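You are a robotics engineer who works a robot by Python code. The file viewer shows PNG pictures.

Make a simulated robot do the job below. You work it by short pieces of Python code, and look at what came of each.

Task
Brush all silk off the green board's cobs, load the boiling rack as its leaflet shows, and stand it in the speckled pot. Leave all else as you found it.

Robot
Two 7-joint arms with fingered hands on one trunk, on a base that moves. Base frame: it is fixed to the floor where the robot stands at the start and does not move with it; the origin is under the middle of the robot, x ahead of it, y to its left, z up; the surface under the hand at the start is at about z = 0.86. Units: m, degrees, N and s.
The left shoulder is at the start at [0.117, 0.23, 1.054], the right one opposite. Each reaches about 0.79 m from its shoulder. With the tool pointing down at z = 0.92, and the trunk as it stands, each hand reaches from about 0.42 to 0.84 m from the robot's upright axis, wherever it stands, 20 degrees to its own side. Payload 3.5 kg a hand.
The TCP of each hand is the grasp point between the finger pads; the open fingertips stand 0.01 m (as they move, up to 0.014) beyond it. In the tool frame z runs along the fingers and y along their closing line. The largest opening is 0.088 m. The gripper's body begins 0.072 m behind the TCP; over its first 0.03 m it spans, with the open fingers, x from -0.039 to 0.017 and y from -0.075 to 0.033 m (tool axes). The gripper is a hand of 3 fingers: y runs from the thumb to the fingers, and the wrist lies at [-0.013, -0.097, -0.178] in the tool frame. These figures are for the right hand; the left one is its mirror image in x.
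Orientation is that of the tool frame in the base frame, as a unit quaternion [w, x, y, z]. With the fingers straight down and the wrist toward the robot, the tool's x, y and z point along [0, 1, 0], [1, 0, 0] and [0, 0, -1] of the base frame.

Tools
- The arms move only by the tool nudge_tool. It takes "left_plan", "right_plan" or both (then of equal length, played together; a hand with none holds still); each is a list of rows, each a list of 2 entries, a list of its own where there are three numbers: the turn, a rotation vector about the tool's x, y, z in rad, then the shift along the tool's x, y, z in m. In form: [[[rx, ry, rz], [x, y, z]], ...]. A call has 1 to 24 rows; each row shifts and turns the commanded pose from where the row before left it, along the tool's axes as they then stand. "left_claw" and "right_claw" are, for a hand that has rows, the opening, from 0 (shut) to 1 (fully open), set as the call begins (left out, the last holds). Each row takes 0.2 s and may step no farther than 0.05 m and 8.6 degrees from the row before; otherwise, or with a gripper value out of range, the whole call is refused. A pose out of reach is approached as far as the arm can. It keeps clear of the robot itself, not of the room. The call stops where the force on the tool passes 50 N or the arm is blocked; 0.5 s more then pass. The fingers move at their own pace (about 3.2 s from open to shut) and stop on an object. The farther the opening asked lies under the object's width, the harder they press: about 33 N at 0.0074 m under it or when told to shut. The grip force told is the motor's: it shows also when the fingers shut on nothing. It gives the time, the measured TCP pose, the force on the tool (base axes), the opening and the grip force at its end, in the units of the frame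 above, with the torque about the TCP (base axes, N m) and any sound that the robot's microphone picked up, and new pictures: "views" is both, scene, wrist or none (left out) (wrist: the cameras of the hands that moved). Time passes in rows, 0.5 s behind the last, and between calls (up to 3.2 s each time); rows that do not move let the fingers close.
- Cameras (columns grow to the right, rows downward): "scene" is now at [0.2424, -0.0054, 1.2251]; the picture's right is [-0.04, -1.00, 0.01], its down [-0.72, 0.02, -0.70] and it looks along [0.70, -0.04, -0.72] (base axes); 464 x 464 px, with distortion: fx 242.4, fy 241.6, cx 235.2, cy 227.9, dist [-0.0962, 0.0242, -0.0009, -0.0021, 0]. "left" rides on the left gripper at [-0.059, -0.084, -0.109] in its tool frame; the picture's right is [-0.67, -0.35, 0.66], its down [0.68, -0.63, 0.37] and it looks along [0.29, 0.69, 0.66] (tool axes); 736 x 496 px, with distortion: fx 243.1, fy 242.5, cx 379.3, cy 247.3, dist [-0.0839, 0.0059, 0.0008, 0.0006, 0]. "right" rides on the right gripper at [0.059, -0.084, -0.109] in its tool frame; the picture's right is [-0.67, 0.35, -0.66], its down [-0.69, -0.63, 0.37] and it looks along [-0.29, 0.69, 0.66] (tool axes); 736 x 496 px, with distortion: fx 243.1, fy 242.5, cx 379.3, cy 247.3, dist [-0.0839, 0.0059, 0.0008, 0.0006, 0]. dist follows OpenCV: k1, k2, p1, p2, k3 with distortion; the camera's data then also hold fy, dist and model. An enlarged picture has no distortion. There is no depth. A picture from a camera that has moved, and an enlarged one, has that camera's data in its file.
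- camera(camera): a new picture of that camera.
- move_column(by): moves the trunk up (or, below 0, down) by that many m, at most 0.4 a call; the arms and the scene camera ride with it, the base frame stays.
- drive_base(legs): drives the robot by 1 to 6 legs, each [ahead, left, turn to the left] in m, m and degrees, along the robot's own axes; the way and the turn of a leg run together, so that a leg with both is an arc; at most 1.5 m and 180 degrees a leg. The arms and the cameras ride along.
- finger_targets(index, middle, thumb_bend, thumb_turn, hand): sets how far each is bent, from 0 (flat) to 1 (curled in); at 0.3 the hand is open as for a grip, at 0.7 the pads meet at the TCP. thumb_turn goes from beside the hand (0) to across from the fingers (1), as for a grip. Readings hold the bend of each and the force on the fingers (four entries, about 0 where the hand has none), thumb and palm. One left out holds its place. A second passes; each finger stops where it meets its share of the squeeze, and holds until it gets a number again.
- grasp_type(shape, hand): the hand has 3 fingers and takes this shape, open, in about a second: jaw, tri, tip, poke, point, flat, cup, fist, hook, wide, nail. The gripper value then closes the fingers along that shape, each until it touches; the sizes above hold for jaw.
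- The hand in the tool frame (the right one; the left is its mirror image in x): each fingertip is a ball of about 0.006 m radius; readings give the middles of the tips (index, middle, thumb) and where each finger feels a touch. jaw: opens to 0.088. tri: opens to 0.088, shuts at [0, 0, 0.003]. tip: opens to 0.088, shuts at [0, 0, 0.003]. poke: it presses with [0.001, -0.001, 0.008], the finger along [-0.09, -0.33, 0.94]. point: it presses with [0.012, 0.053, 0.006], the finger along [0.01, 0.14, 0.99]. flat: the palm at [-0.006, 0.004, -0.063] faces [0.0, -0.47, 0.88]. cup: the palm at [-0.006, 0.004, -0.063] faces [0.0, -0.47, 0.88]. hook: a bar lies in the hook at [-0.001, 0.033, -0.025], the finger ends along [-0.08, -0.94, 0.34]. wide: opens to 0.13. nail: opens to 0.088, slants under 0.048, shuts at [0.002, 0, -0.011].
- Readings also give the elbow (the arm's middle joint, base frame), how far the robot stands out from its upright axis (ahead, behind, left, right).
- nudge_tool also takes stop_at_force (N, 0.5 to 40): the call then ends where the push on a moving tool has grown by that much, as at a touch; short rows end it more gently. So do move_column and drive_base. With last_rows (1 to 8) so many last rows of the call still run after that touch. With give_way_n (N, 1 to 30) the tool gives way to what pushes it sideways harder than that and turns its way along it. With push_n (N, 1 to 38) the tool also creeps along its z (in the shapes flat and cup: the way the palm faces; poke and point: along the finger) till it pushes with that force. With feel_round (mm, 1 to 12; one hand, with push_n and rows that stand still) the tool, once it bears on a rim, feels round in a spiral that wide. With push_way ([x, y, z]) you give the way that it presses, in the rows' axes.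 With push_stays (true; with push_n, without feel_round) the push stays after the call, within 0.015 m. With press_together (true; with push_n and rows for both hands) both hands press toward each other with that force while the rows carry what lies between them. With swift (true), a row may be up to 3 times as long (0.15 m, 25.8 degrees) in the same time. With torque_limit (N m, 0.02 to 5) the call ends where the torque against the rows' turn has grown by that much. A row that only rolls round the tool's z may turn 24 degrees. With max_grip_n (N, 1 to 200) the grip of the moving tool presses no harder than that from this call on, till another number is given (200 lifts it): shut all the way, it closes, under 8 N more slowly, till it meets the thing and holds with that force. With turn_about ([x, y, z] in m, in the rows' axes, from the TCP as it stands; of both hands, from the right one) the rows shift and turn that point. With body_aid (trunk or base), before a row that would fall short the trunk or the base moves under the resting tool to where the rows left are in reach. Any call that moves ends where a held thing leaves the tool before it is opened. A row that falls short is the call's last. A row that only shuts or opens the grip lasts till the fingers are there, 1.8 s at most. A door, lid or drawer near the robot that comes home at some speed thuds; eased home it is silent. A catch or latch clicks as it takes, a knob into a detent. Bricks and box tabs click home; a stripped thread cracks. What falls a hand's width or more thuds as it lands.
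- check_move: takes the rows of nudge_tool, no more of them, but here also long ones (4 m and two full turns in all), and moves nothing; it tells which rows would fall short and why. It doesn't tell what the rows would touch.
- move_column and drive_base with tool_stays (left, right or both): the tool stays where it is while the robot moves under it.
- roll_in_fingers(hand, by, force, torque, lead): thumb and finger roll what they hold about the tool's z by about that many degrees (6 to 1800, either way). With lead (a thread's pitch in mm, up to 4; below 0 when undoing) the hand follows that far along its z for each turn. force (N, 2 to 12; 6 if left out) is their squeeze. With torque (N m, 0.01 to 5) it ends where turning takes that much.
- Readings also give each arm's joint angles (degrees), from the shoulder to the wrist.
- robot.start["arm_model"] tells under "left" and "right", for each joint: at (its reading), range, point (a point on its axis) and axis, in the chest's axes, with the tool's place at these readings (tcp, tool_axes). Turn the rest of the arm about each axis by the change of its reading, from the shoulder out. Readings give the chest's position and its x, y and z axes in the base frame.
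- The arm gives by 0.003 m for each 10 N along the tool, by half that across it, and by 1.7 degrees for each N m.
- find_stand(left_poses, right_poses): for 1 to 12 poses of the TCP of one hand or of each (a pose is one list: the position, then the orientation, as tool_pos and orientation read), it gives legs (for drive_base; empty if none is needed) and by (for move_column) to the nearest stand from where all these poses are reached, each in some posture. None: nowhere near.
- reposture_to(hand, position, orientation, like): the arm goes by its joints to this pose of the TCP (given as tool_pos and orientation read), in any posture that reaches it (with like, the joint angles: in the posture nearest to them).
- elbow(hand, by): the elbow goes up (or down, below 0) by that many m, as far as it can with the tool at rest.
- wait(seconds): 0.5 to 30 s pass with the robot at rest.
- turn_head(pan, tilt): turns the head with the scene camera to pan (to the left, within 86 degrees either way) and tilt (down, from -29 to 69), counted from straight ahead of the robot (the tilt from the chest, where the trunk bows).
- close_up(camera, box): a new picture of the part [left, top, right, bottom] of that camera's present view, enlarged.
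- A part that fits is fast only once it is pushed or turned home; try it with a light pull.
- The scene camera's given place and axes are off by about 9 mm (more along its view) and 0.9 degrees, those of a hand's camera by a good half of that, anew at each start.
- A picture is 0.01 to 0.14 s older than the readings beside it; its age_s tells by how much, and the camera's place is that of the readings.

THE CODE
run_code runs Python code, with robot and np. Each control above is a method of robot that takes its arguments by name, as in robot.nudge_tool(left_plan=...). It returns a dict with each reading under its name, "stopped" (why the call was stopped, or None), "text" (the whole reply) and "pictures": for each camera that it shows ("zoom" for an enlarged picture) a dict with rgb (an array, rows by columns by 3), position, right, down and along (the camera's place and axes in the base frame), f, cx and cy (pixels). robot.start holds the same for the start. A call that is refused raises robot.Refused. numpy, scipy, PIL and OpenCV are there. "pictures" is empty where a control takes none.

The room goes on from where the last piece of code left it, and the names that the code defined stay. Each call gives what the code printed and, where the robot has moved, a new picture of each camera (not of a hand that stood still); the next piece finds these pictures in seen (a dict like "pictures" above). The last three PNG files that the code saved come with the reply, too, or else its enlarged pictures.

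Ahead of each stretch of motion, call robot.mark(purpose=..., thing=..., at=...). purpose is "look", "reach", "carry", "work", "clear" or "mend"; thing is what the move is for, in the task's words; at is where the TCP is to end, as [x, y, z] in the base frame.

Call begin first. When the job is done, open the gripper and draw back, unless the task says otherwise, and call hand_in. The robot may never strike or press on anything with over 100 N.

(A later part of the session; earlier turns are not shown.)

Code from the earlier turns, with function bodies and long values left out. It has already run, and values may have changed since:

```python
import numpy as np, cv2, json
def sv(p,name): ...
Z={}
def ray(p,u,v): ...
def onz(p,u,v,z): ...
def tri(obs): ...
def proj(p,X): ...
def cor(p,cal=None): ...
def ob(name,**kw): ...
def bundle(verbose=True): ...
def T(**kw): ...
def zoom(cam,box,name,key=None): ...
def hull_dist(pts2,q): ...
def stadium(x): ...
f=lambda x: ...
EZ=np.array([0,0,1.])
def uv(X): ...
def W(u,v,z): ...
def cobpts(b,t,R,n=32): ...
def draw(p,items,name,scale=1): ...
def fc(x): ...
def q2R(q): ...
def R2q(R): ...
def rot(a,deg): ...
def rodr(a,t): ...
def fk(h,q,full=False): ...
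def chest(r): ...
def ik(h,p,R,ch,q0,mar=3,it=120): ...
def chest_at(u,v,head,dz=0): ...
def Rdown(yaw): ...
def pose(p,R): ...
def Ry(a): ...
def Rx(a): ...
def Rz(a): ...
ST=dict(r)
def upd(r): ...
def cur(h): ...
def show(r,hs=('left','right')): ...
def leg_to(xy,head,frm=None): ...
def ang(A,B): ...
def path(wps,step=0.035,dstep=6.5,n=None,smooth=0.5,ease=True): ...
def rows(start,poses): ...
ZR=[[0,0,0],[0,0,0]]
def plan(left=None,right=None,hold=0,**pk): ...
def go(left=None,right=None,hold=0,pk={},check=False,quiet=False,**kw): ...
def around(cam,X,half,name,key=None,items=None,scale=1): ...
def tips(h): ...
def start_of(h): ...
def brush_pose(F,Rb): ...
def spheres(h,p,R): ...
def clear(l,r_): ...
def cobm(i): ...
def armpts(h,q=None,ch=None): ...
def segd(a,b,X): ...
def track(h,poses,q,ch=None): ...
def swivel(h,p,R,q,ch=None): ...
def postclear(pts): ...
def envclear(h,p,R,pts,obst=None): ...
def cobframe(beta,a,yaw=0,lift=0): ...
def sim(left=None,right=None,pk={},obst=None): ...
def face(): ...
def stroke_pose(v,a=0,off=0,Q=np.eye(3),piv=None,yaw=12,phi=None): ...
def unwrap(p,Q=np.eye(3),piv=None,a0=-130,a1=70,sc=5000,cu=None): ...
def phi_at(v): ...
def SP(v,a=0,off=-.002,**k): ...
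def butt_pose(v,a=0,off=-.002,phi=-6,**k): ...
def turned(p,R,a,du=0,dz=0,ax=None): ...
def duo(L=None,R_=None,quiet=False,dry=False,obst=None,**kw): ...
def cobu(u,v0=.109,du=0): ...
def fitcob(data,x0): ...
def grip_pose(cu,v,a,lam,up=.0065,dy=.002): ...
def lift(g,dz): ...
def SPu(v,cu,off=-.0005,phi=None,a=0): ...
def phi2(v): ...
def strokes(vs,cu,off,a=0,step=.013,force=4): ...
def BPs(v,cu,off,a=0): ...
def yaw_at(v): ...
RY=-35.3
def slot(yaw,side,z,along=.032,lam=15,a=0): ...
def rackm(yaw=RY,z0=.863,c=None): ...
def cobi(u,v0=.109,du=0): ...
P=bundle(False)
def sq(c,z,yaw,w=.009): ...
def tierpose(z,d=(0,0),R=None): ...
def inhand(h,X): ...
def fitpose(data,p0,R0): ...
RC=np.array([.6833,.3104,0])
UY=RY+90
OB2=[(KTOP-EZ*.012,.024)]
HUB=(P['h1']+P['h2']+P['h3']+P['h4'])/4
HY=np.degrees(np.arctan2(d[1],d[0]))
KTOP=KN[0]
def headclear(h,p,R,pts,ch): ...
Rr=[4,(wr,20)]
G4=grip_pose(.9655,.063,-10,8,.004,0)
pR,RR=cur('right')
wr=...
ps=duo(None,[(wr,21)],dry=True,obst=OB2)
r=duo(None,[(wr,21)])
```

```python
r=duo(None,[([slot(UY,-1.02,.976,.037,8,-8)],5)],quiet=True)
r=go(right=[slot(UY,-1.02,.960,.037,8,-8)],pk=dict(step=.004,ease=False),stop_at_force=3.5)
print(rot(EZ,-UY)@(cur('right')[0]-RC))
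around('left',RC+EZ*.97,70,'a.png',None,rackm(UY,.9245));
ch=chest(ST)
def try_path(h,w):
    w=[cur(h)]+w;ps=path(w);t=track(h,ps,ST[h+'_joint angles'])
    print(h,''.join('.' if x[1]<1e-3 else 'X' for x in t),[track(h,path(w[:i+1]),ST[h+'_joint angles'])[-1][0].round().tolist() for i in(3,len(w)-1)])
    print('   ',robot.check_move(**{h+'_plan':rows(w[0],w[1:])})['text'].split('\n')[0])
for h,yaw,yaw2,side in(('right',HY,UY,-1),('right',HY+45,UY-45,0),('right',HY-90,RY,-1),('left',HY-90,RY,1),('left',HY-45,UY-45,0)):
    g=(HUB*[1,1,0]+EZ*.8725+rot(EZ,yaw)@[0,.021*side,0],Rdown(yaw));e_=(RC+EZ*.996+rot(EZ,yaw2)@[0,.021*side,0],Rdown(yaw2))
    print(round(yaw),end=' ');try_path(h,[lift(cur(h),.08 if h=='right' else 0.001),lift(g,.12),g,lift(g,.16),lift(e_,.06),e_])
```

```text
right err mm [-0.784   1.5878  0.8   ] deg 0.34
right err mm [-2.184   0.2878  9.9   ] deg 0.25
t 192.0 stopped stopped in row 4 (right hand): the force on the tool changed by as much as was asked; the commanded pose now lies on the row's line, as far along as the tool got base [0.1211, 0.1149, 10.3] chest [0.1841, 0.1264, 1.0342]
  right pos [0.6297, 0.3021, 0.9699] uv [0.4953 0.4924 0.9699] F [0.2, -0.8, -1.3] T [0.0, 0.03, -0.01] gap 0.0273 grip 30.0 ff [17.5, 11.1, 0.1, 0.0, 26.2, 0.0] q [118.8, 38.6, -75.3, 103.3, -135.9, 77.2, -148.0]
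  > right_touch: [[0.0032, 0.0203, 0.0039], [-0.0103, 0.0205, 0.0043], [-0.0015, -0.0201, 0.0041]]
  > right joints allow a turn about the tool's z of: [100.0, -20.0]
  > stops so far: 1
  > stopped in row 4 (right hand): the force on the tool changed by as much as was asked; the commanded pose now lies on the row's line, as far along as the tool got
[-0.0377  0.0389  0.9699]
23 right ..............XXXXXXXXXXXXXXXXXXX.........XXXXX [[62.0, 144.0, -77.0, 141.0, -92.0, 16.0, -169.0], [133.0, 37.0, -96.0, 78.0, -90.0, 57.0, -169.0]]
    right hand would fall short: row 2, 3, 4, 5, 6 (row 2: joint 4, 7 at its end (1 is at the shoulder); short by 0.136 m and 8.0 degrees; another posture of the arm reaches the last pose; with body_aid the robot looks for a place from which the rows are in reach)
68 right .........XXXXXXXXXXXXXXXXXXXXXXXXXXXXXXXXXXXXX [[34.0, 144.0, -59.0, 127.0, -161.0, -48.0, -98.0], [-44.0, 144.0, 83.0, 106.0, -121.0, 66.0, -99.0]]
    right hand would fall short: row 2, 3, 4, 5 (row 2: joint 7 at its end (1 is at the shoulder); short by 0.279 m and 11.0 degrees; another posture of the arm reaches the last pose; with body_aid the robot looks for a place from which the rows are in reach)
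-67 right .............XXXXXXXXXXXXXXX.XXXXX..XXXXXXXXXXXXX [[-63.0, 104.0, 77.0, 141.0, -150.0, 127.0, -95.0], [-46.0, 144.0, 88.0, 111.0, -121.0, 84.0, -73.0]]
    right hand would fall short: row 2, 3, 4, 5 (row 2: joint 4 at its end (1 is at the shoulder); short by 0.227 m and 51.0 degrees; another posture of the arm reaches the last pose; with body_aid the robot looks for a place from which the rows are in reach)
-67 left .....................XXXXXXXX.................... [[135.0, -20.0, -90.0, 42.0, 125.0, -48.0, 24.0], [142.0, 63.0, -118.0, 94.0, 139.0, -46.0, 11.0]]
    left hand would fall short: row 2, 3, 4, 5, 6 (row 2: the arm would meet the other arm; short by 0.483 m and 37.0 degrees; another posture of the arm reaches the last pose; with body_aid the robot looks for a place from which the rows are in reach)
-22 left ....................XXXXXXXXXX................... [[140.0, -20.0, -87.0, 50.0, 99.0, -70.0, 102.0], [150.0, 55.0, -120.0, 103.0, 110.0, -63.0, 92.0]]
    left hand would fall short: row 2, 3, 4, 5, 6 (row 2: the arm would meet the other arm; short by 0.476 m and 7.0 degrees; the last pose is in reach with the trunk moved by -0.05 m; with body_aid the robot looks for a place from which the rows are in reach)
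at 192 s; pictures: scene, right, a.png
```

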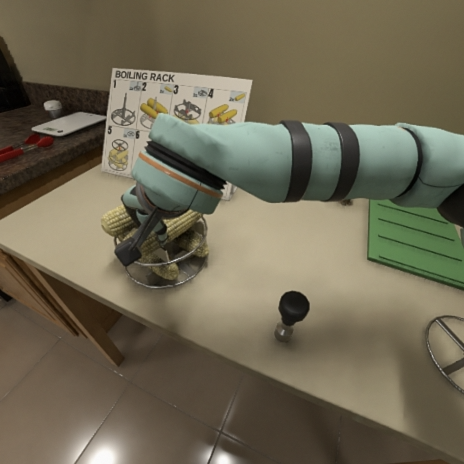

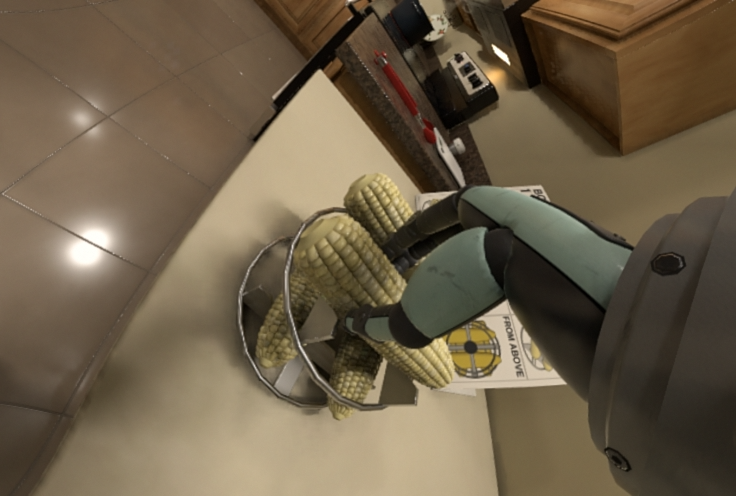

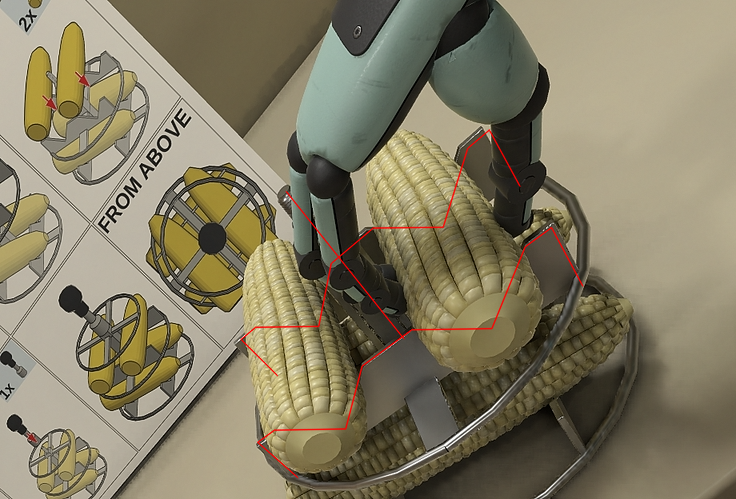

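```python
print(T(top5S=(168,255),top5R=(339,208)),T(top5S=(218,291),top5R=(320,271)),T(top5S=(168,212),top5R=(354,175)),T(top5S=(143,243),topL=(257,304)),T(top5S=(168,255),topL=(274,298)),sep='\n')
def swept(h,w,q,ch):
    ps=path(w);t=track(h,ps,q,ch);return ''.join('X' if x[1]>1e-3 else str(min(9,max(0,int(100*headclear(h,*p,x[2],ch))))) for p,x in zip(ps,t)),t[-1][0]
for hd in(-5,-12,-18):
    ch=chest_at(*uv([.121,.115,0])[:2],hd)
    Q=rot(EZ,hd-10.3);b0=np.array([.121,.115,0]);s0=(b0+Q@(cur('left')[0]-b0),Q@cur('left')[1])
    g=(HUB*[1,1,0]+EZ*.875,Rdown(HY-90));e_=(RC+EZ*.998,Rdown(RY));k=(KTOP-EZ*.012,Rdown(-60));k2=(RC+EZ*1.10,Rdown(-40))
    s,q=swept('left',[s0,lift(g,.14),g,lift(g,.16),lift(e_,.06),e_,lift(e_,.06),lift(k,.08),k,lift(k,.15),lift(k2,.02),k2],ST['left_joint angles'],ch);print(hd,s)
    for y in(60,-140): print('   ',y,swept('left',[k2,(k2[0],Rdown(y))],q,ch)[0])
```

```text
(array([ 0.5252, -0.2097,  0.8655]), array([0.0002, 0.0002]))
(array([ 0.5166, -0.2136,  0.8659]), array([0.0001, 0.0001]))
(array([ 0.5296, -0.2089,  0.8748]), array([0., 0.]))
(array([ 0.5298, -0.2093,  0.8616]), array([0., 0.]))
(array([ 0.5252, -0.2092,  0.8661]), array([0.0001, 0.0001]))
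-5 99999754333334566555677654457887888999999999999999997557775323589999999
    60 999999999999999999
    -140 99999999XXXXXXXXXX
-12 999997655544568878899987778877888999999999999999998667985434699999999
    60 999999999999999999
    -140 9999999XXXXXXXXXXX
-18 99999876666678999999999998878888999999999999999999778986545899999999
    60 999999999999999999
    -140 999999XXXXXXXXXXXX
at 192 s; pictures: none, as the robot has not moved
```

```python
pR,RR=cur('right')
wr=[slot(UY,-1.1,1.03,.04,8,-8),slot(UY,-2.2,1.07,.03,8,-8),(np.array([.737,-.2,1.12]),Rdown(5))]
Rr=[4,(wr,18)];duo(None,Rr,dry=True,obst=OB2)
robot.mark(purpose='clear',thing='fourth cob',at=wr[-1][0].tolist())
r=duo(None,Rr,right_claw=0.58)
assert not r['stopped']
around('left',RC+EZ*.97,70,'a.png','r27L',rackm(UY,.9245));around('scene',RC+EZ*.95,60,'b.png','r27S',rackm(UY,.9245),1.5)
GW=(HUB*[1,1,0]+EZ*.875+Rdown(HY-90)@[-.0015,0,0],Rdown(HY-90))
robot.mark(purpose='reach',thing='top wheel of the rack',at=GW[0].tolist())
r=upd(robot.drive_base(legs=[[0,0,-25.3]]));show(r)
L=[([(np.array([.58,.05,1.07]),Rdown(-55)),lift(GW,.09),lift(GW,.03)],20)];duo(L,dry=True);
```

```text
right 22 rows; clear cm [11, 11, 11, 11, 12, 14, 17, 18, 16, 15, 15, 15, 16, 17, 19, 21, 24, 'X', 'X', 'X', 'X', 'X'] post 0.09 end q [ 167.   99. -140.   97. -110.   85. -169.]
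apart [173, 173, 173, 173, 169, 166, 174, 192, 219, 248, 278, 307, 338, 368, 399, 431, 463, 495, 528, 556, 575, 585] right hand would fall short: row 19, 20, 21, 22 (row 19: joint 1, 7 at its end (1 is at the shoulder); short by 0.018 m and 2.0 degrees; another posture of the arm reaches the last pose; with body_aid the robot looks for a place from which the rows are in reach) max row 0.038 3.9
right err mm [-22.9  79.8 -11.8] deg 8.50
t 198.2 stopped None base [0.1211, 0.1149, 10.3] chest [0.1837, 0.1245, 1.0329]
  right pos [0.7141, -0.1202, 1.1082] uv [0.7139 0.1213 1.1082] F [0.2, -0.4, -0.4] T [0.01, 0.03, -0.02] gap 0.0515 grip 0.0 ff [0.0, 0.1, 0.0, 0.1, 0.0, 0.0] q [170.4, 94.9, -128.8, 102.4, -101.8, 81.8, -172.3]
  > right hand out of reach, approached as far as the arm can: row 19 (row 19: joint 1, 7 at its end (1 is at the shoulder); short by 0.018 m and 2.0 degrees)
  > right joints allow a turn about the tool's z of: [140.0, 0.0]
  > stops so far: 1
t 200.0 stopped None base [0.1255, 0.1113, -15.1] chest [0.1817, 0.0977, 1.0338]
  left pos [0.6146, 0.2991, 1.0614] uv [0.482  0.4846 1.0614] F [-0.1, 0.2, 0.9] T [-0.01, 0.03, -0.03] gap 0.0515 grip 0.0 ff [0.0, 0.0, 0.0, 0.0, 0.1, 0.0] q [134.3, 117.1, -82.3, 128.9, 132.6, -85.5, 45.2]
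  right pos [0.5572, -0.3513, 1.1088] uv [ 0.6417 -0.1485  1.1088] F [-0.2, -0.2, -0.2] T [0.01, 0.01, 0.0] gap 0.0515 grip 0.1 ff [0.0, 0.0, 0.1, 0.0, 0.0, 0.0] q [170.3, 94.8, -128.8, 102.3, -101.7, 81.8, -172.3]
  > stops so far: 1
left 20 rows; clear cm [8, 9, 12, 14, 14, 13, 12, 12, 11, 11, 11, 12, 14, 15, 14, 12, 11, 8, 6, 5] post 0.155 end q [126.  16. -88.  83.  98. -59.  66.]
apart [498, 474, 445, 415, 386, 353, 320, 288, 259, 232, 208, 184, 160, 138, 119, 97, 84, 94, 106, 111] every row is in reach max row 0.034 2.3
at 200 s; pictures: scene, right, left, a.png, b.png
```

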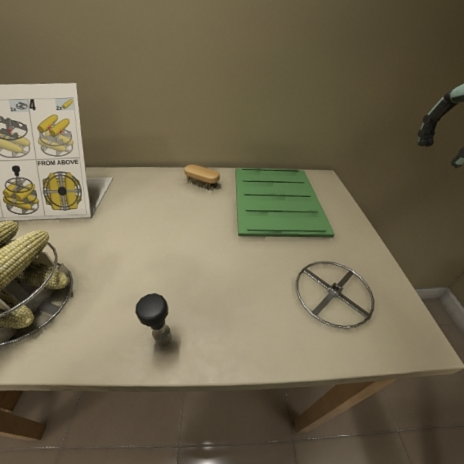

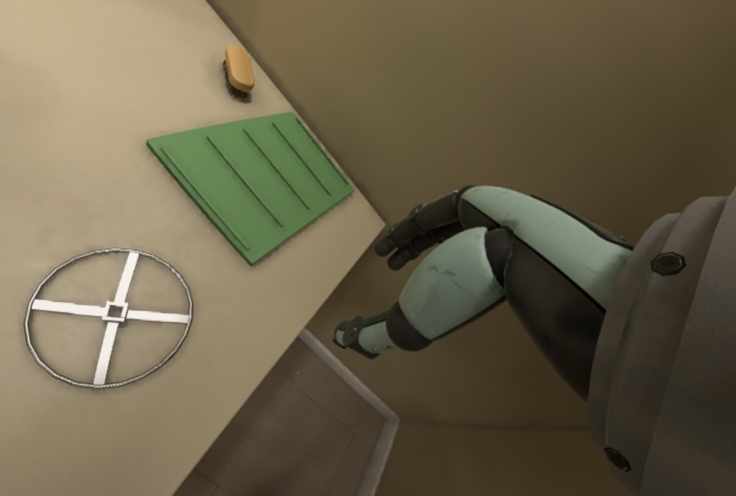

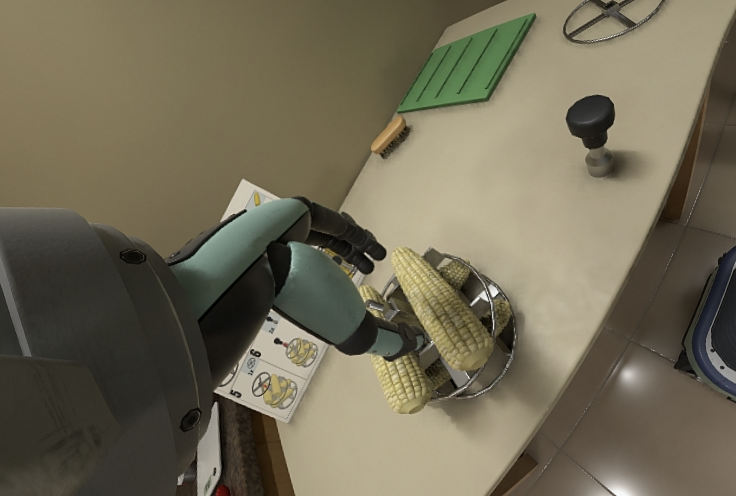

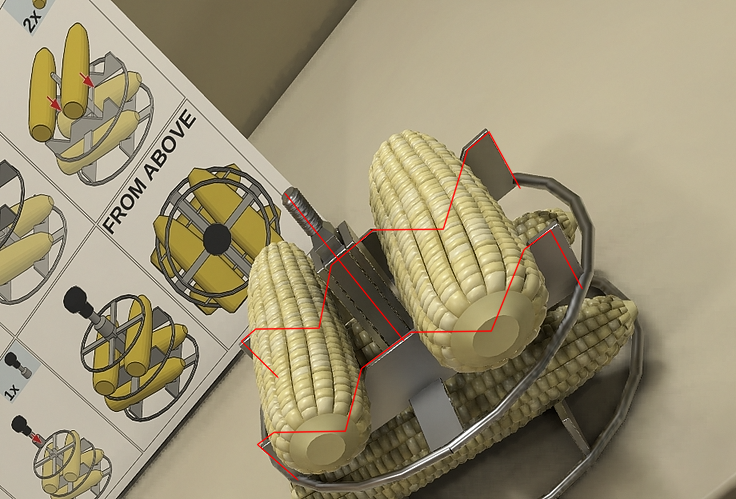

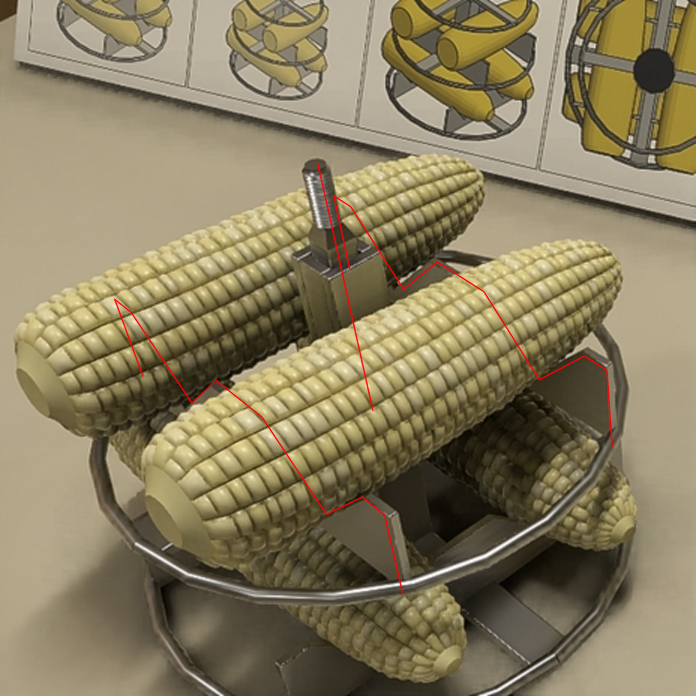

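```python
r=duo(L,left_claw=0.36)
HC=HUB*[1,1,0]
it=[sq(HC,.8746,HY),sq(HC,.862,HY),('pts',tips('left'))]
around('left',HUB+EZ*.01,70,'a.png','w28L',it);around('right',HUB+EZ*.015,45,'b.png','w28R',it);
```

```text
left err mm [ 3.8597 -0.622  -0.8   ] deg 0.48
t 204.9 stopped None base [0.1255, 0.1114, -15.0] chest [0.1824, 0.0973, 1.0343]
  left pos [0.5273, -0.2222, 0.9042] uv [ 0.571  -0.0364  0.9042] F [-0.7, -0.1, 0.4] T [-0.01, 0.0, -0.02] gap 0.0315 grip 0.0 ff [0.0, 0.1, 0.1, 0.1, 0.0, 0.0] q [125.9, 16.6, -86.4, 83.8, 96.7, -61.0, 67.8]
  > left joints allow a turn about the tool's z of: [70.0, -20.0]
  > stops so far: 1
at 205 s; pictures: scene, left, a.png, b.png
```

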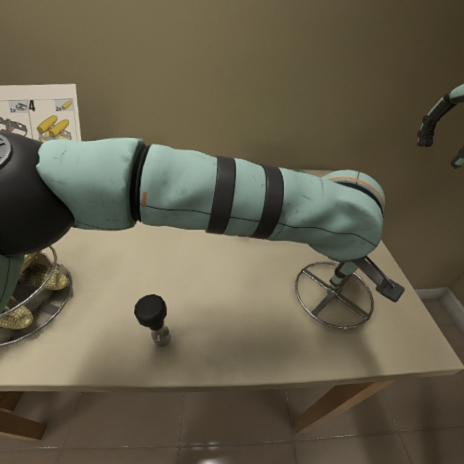

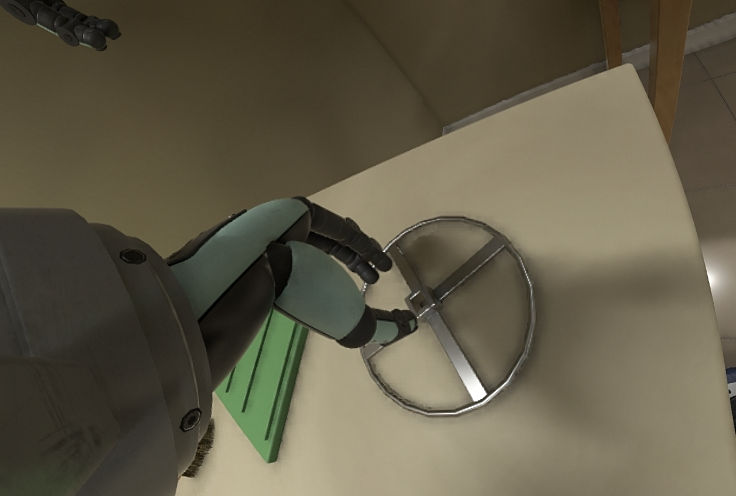

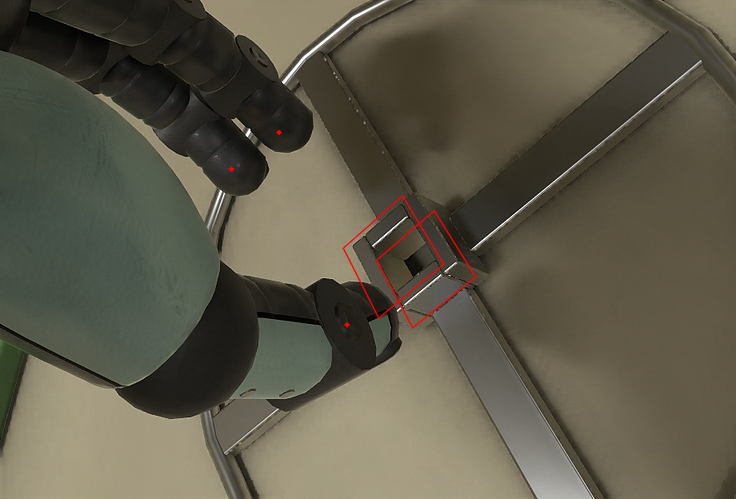

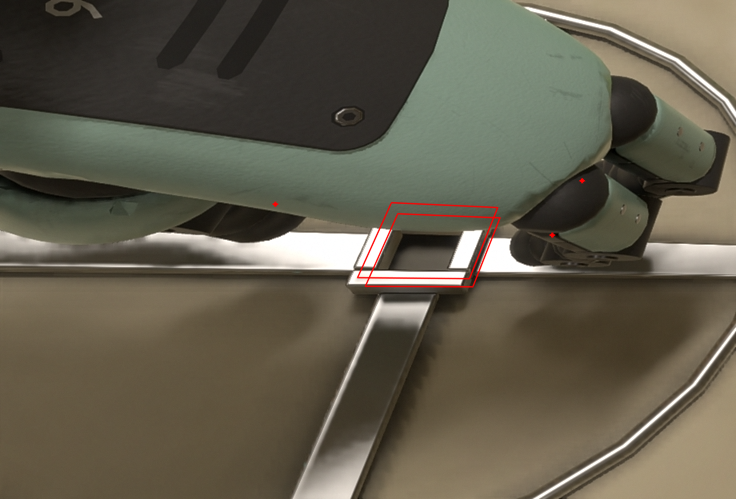

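```python
HC=onz(cor(Z['w28L']),401,255,.8742)*[1,1,0];print(HC)
GW=(HC+EZ*.875+GW[1]@[-.0015,0,0],GW[1])
r=duo([([lift(GW,.007)],4)],quiet=True)
r=go(left=[lift(GW,-.004)],pk=dict(step=.003,ease=False),stop_at_force=3);print(tips('left'),GW[1].T@(HC-cur('left')[0]))
around('left',HUB,70,'a.png','w29L');
```

```text
[ 0.5226 -0.2206  0.    ]
left err mm [-0.5735  1.33    1.    ] deg 0.48
left err mm [-1.1735  0.23    3.6   ] deg 0.18
t 207.8 stopped stopped in row 5 (left hand): the force on the tool changed by as much as was asked; the commanded pose now lies on the row's line, as far along as the tool got base [0.1255, 0.1114, -15.0] chest [0.1828, 0.0957, 1.0339]
  left pos [0.52, -0.2209, 0.8746] uv [ 0.5637 -0.0376  0.8746] F [-1.3, 0.0, -1.0] T [0.01, 0.05, 0.05] gap 0.0316 grip 0.0 ff [0.1, 0.0, 0.0, 0.1, 0.0, 0.0] q [124.1, 15.5, -89.2, 85.4, 91.8, -57.6, 70.4]
  > left joints allow a turn about the tool's z of: [80.0, -20.0]
  > stops so far: 1
  > stopped in row 5 (left hand): the force on the tool changed by as much as was asked; the commanded pose now lies on the row's line, as far along as the tool got
[[ 0.5233 -0.2414  0.8717]
 [ 0.5367 -0.2379  0.8718]
 [ 0.5122 -0.1995  0.8724]] [0.0025 0.0007 0.8746]
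at 208 s; pictures: scene, left, a.png
```

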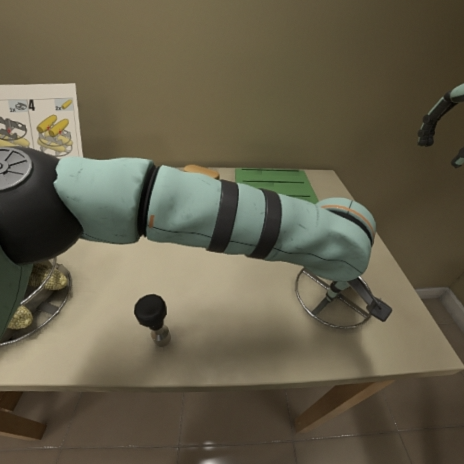

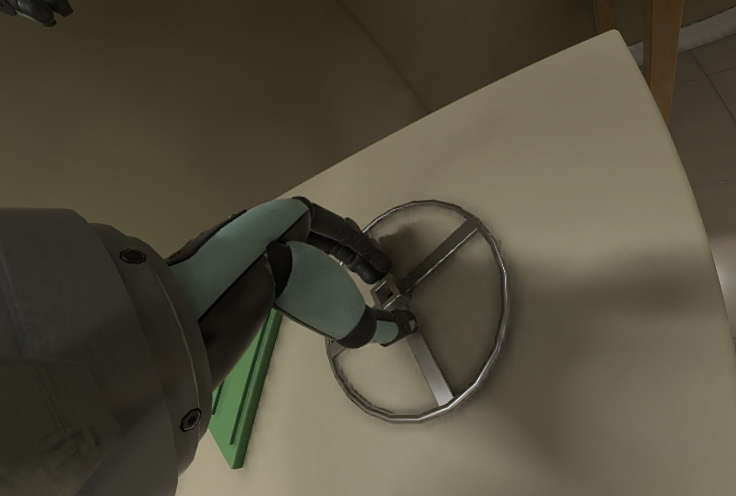

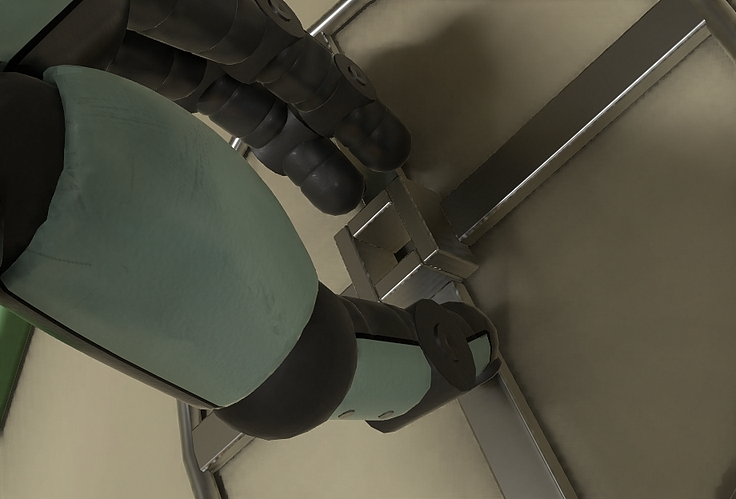

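```python
r=upd(robot.nudge_tool(left_plan=[ZR]*5,left_claw=0.0,max_grip_n=14,push_n=2));show(r,['left']);print(tips('left'))
pL,RL=cur('left');around('left',HUB,70,'a.png','w30L')
robot.mark(purpose='carry',thing='top wheel onto the post',at=(RC+EZ*.999).tolist())
r=duo([([(pL+EZ*.04,RL)],5)])
around('left',cur('left')[0],120,'b.png','w31L');around('scene',cur('left')[0],50,'c.png','w31S');
```

```text
t 209.9 stopped None base [0.1255, 0.1114, -15.0] chest [0.1825, 0.096, 1.034]
  left pos [0.5202, -0.2204, 0.8725] uv [ 0.5637 -0.0371  0.8725] F [0.1, 1.5, 2.9] T [-0.01, -0.02, -0.04] gap 0.0157 grip 14.0 ff [7.8, 4.6, 0.1, 0.0, 14.2, 0.1] q [124.0, 15.4, -89.2, 85.3, 91.6, -57.5, 70.3]
  > left_mean force: [-0.33, 0.73, 2.16]
  > left_touch: [[-0.0048, 0.0084, 0.0022], [0.0091, 0.0094, 0.0043], [-0.0001, -0.0112, 0.0034]]
  > right_mean force: [-0.05, -0.02, -0.18]
  > left joints allow a turn about the tool's z of: [80.0, -20.0]
  > stops so far: 1
[[ 0.5204 -0.2334  0.8699]
 [ 0.5329 -0.2286  0.8692]
 [ 0.5155 -0.2075  0.871 ]]
left err mm [-0.4 -1.1  0.7] deg 0.00
t 211.3 stopped None base [0.1255, 0.1114, -15.0] chest [0.1828, 0.0957, 1.034]
  left pos [0.5198, -0.2215, 0.9132] uv [ 0.5637 -0.0382  0.9132] F [1.0, -0.1, 0.2] T [0.0, -0.01, 0.04] gap 0.0156 grip 13.9 ff [8.2, 3.8, 0.0, 0.0, 12.5, 0.0] q [127.2, 17.1, -86.3, 84.7, 97.9, -60.7, 67.9]
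  > left_touch: [[-0.0052, 0.0091, 0.003], [0.0088, 0.0096, 0.0027], [0.0, -0.0105, 0.0024]]
  > left joints allow a turn about the tool's z of: [80.0, -20.0]
  > stops so far: 1
at 211 s; pictures: scene, left, a.png, b.png, c.png
```

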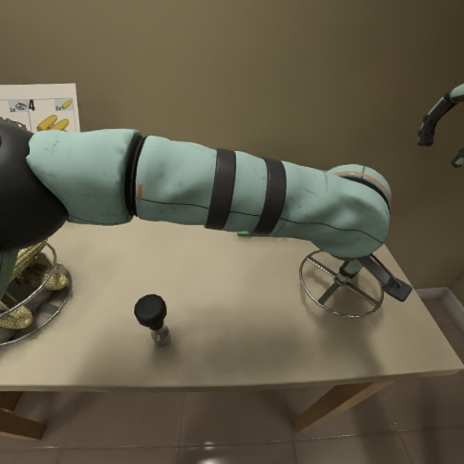

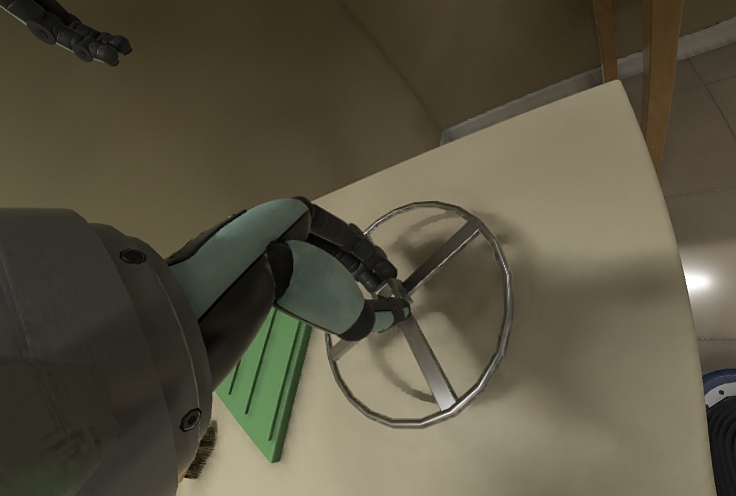

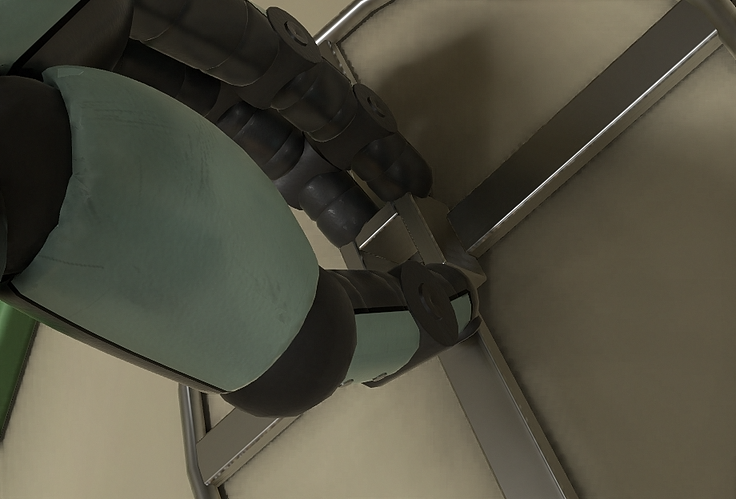

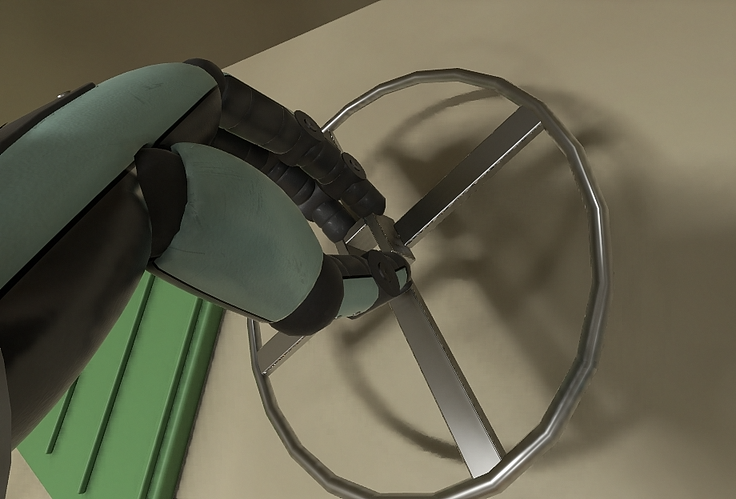

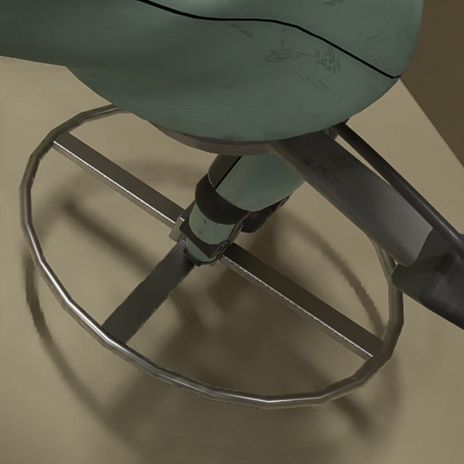

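```python
BOT=np.array([.0018,-.0005,.0105]);RT=Rdown(RY)
wl=[(np.array([.57,-.14,1.02]),Rdown(-62)),(np.array([.65,.12,1.06]),Rdown(-45)),tierpose(1.05),tierpose(1.031)]
L=[(wl,19)];duo(L,dry=True)
r=duo(L)
upd(robot.turn_head(pan=28,tilt=22))
b=inhand('left',BOT);print(b)
def circ(c,r_,R=np.eye(3)): a=np.linspace(0,2*np.pi,48,endpoint=False);return ('poly',c+np.c_[r_*np.cos(a),r_*np.sin(a),0*a]@R.T)
it=[sq(b,b[2],RY),sq(b,b[2]+.0125,RY),circ(b+EZ*.002,.069),('line',[P['stud2'],P['stud2']-EZ*.03]),sq(RC,.9865,RY)]
around('left',b,120,'a.png','w32L',it);around('scene',b,48,'b.png','w32S',it,2);around('scene',b-EZ*.012,20,'c.png','w32Sz',it,2);
```

```text
left 19 rows; clear cm [7, 9, 12, 15, 15, 15, 13, 12, 11, 11, 12, 14, 13, 11, 8, 7, 6, 5, 4] post 0.112 end q [126. 109. -85. 116. 128. -80.  38.]
apart [107, 109, 117, 126, 142, 168, 196, 225, 255, 285, 316, 347, 380, 413, 446, 479, 506, 517, 521] every row is in reach max row 0.037 2.3
left err mm [ 0.6321  1.258  -1.6   ] deg 0.45
t 216.2 stopped None base [0.1255, 0.1114, -15.0] chest [0.183, 0.0987, 1.0343]
  left pos [0.6833, 0.3099, 1.0399] uv [0.5434 0.5174 1.0399] F [-0.5, 0.6, -1.2] T [0.01, 0.02, -0.01] gap 0.0161 grip 13.6 ff [8.0, 4.4, 0.1, 0.0, 12.9, 0.0] q [121.6, 109.7, -80.5, 116.0, 129.0, -80.1, 38.4]
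  > left_touch: [[-0.0045, 0.0093, 0.0031], [0.0092, 0.0082, 0.0021], [-0.0005, -0.01, 0.0023]]
  > left joints allow a turn about the tool's z of: [40.0, -90.0]
  > stops so far: 1
[0.6839 0.3116 1.0294]
at 218 s; pictures: scene, left, a.png, b.png, c.png
```

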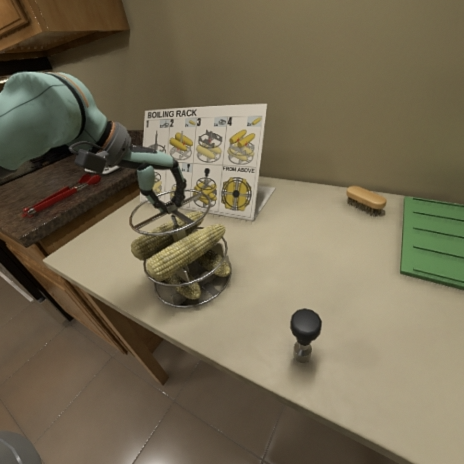

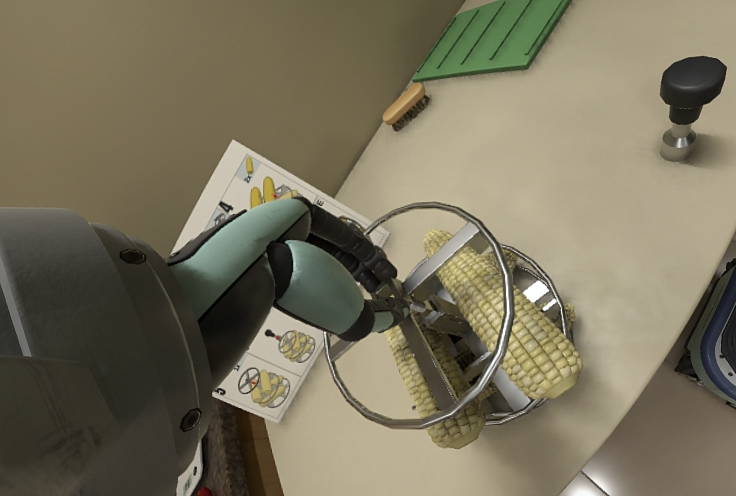

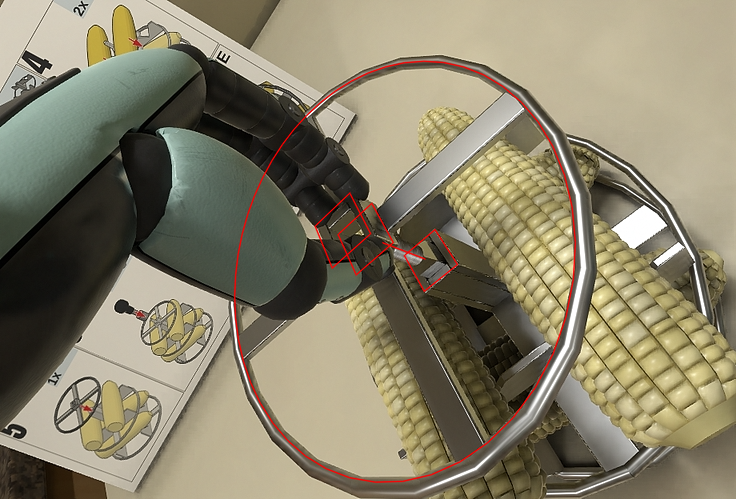

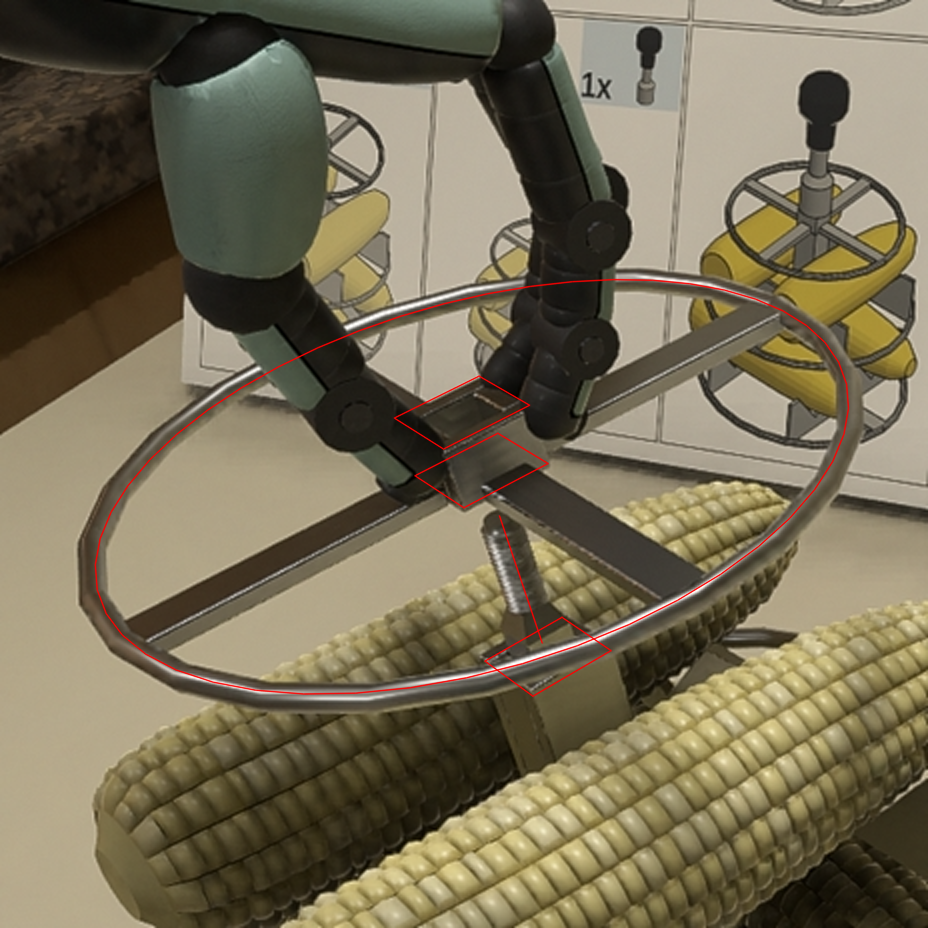

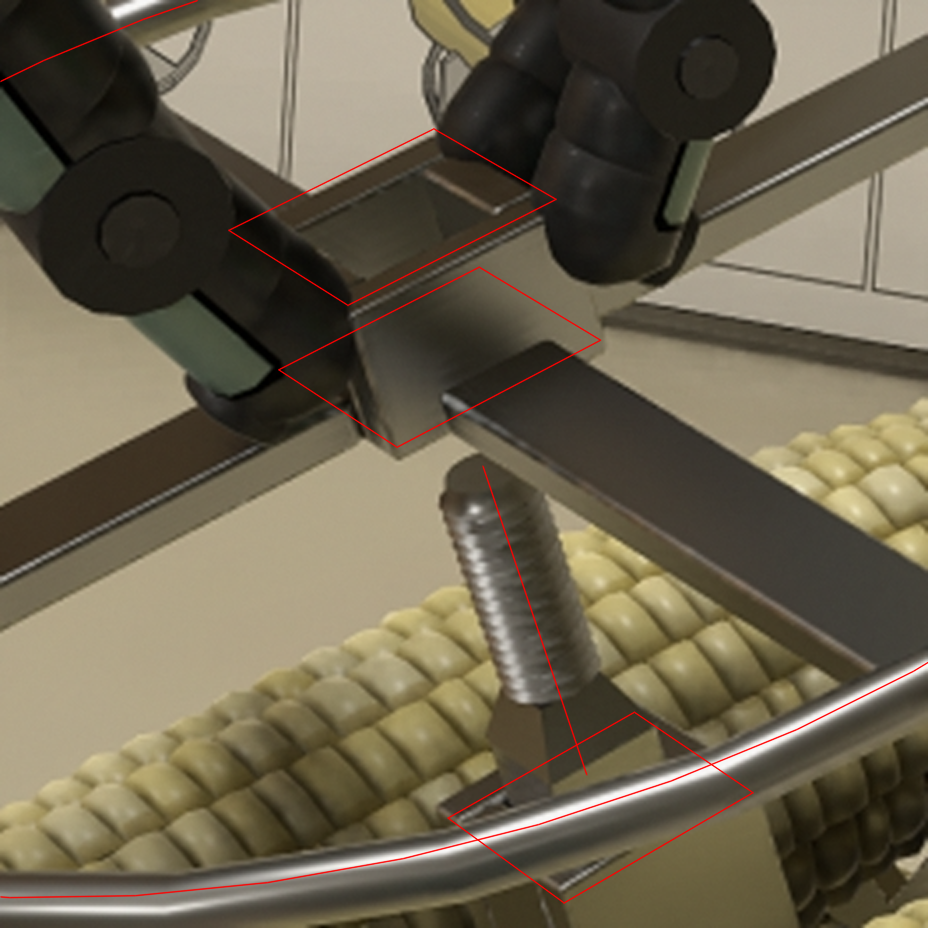

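```python
r=go(left=[tierpose(1.023,(-.0005,0)),tierpose(.982,(-.0005,0))],pk=dict(step=.004,ease=False,smooth=0),stop_at_force=4)
b=inhand('left',BOT);print(b)
it=[sq(b,b[2],RY),sq(b,b[2]+.0125,RY),('line',[P['stud2'],P['stud2']-EZ*.03]),sq(RC,.9865,RY)]
around('left',b,120,'a.png','w33L');around('scene',RC+EZ*1.0,22,'c.png','w33S',it,2);
around('scene',KTOP-EZ*.04,34,'b.png','k33S');around('left',KTOP-EZ*.04,60,None,'k33L');
```

```text
left err mm [-0.2679  0.458   7.4   ] deg 0.40
t 220.5 stopped stopped in row 12 (left hand): the force on the tool changed by as much as was asked; the commanded pose now lies on the row's line, as far along as the tool got base [0.1255, 0.1114, -15.0] chest [0.1831, 0.0988, 1.0342]
  left pos [0.6819, 0.3091, 0.9999] uv [0.5423 0.5162 0.9999] F [0.4, -0.4, -1.9] T [0.01, 0.01, -0.03] gap 0.0163 grip 14.3 ff [8.7, 4.8, 0.1, 0.0, 12.4, 0.1] q [116.7, 111.5, -82.3, 120.9, 122.1, -72.0, 37.5]
  > left_touch: [[-0.0047, 0.0089, 0.0027], [0.0091, 0.0082, 0.0016], [0.0002, -0.0094, 0.0023]]
  > left joints allow a turn about the tool's z of: [50.0, -90.0]
  > stops so far: 1
  > stopped in row 12 (left hand): the force on the tool changed by as much as was asked; the commanded pose now lies on the row's line, as far along as the tool got
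[0.6825 0.3109 0.9894]
at 221 s; pictures: scene, left, a.png, c.png, b.png
```

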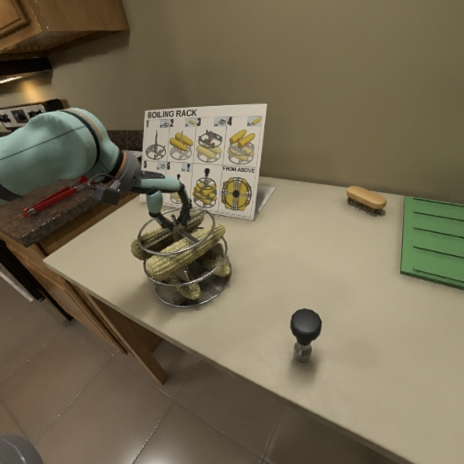

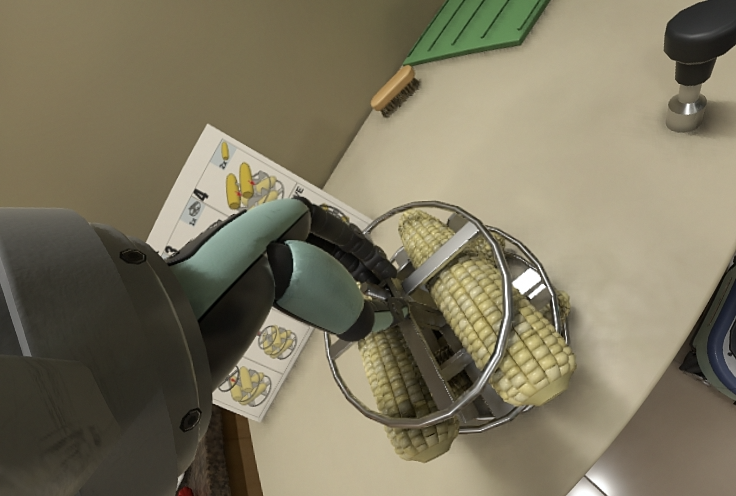

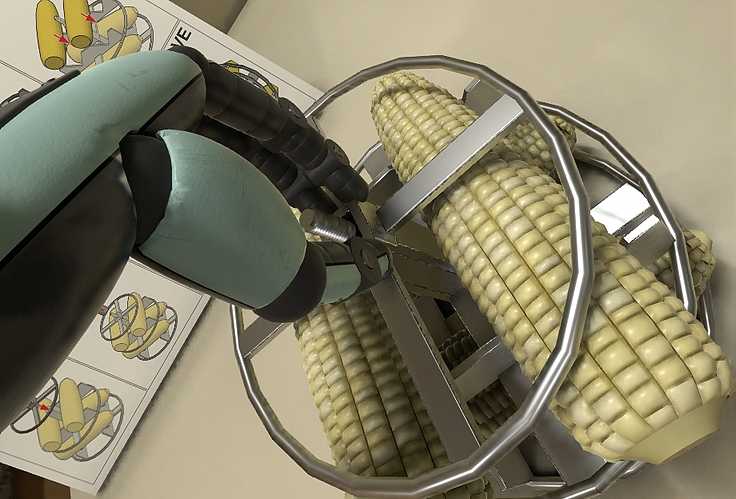

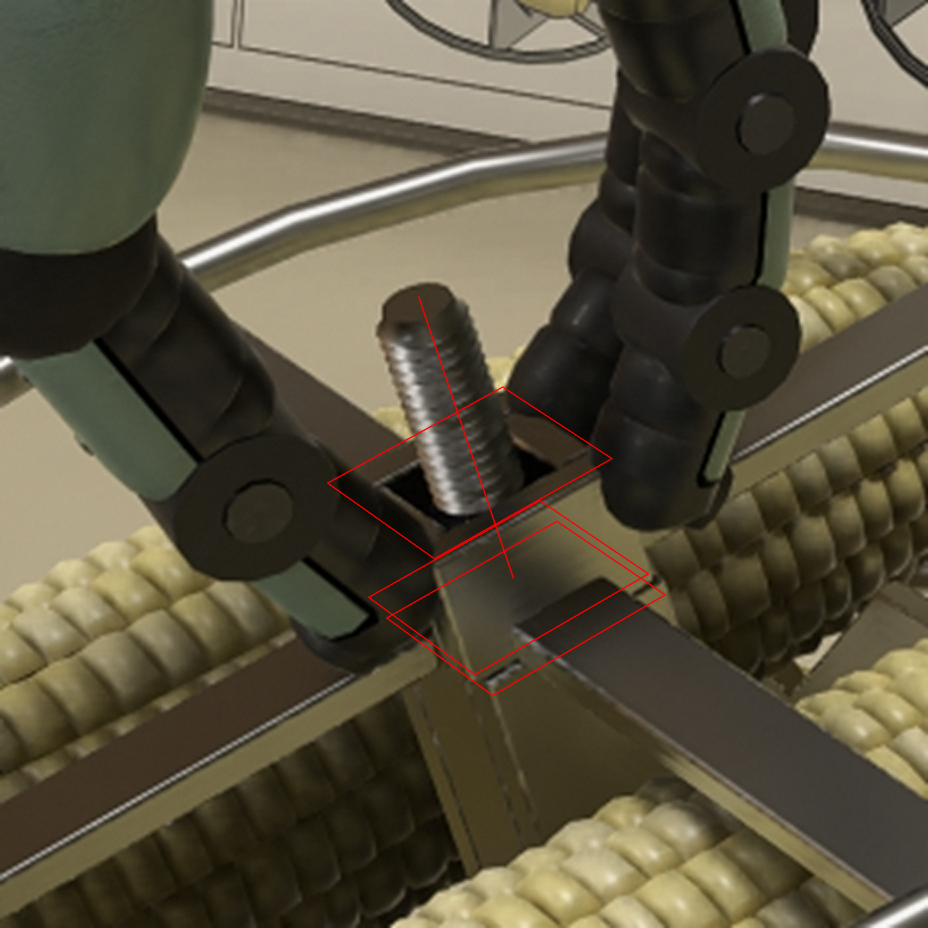

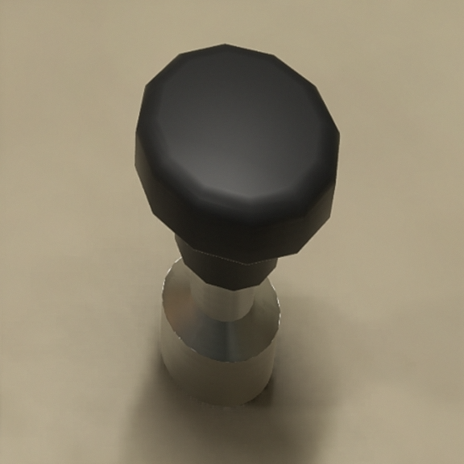

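```python
def cyl(c,r_,z0,z1,n=48): a=np.linspace(0,2*np.pi,n,endpoint=False);return np.concatenate([np.c_[c[0]+r_*np.cos(a),c[1]+r_*np.sin(a),np.full(n,z)] for z in(z0,z1)])
KP=T(knobS=(218,131),knobR=(275,125),knob4=(201,56),k33S=(236,120));print(KP)
KC=KP[0]*[1,1,0]
def knobm(c,z0=.862): return [('hull',cyl(c,.018,z0+.076,z0+.096)),('hull',cyl(c,.010,z0+.05,z0+.076)),('hull',cyl(c,.0065,z0+.026,z0+.05)),('hull',cyl(c,.012,z0,z0+.021))]
draw(Z['k33L'],knobm(KC),'a.png');draw(Z['knobS'],knobm(KC),'b.png');draw(Z['knob4'],knobm(KC),'c.png')
```

```text
(array([0.5407, 0.0832, 0.9583]), array([0.0001, 0.0006, 0.0006, 0.0005]))
at 221 s; pictures: a.png, b.png, c.png
```

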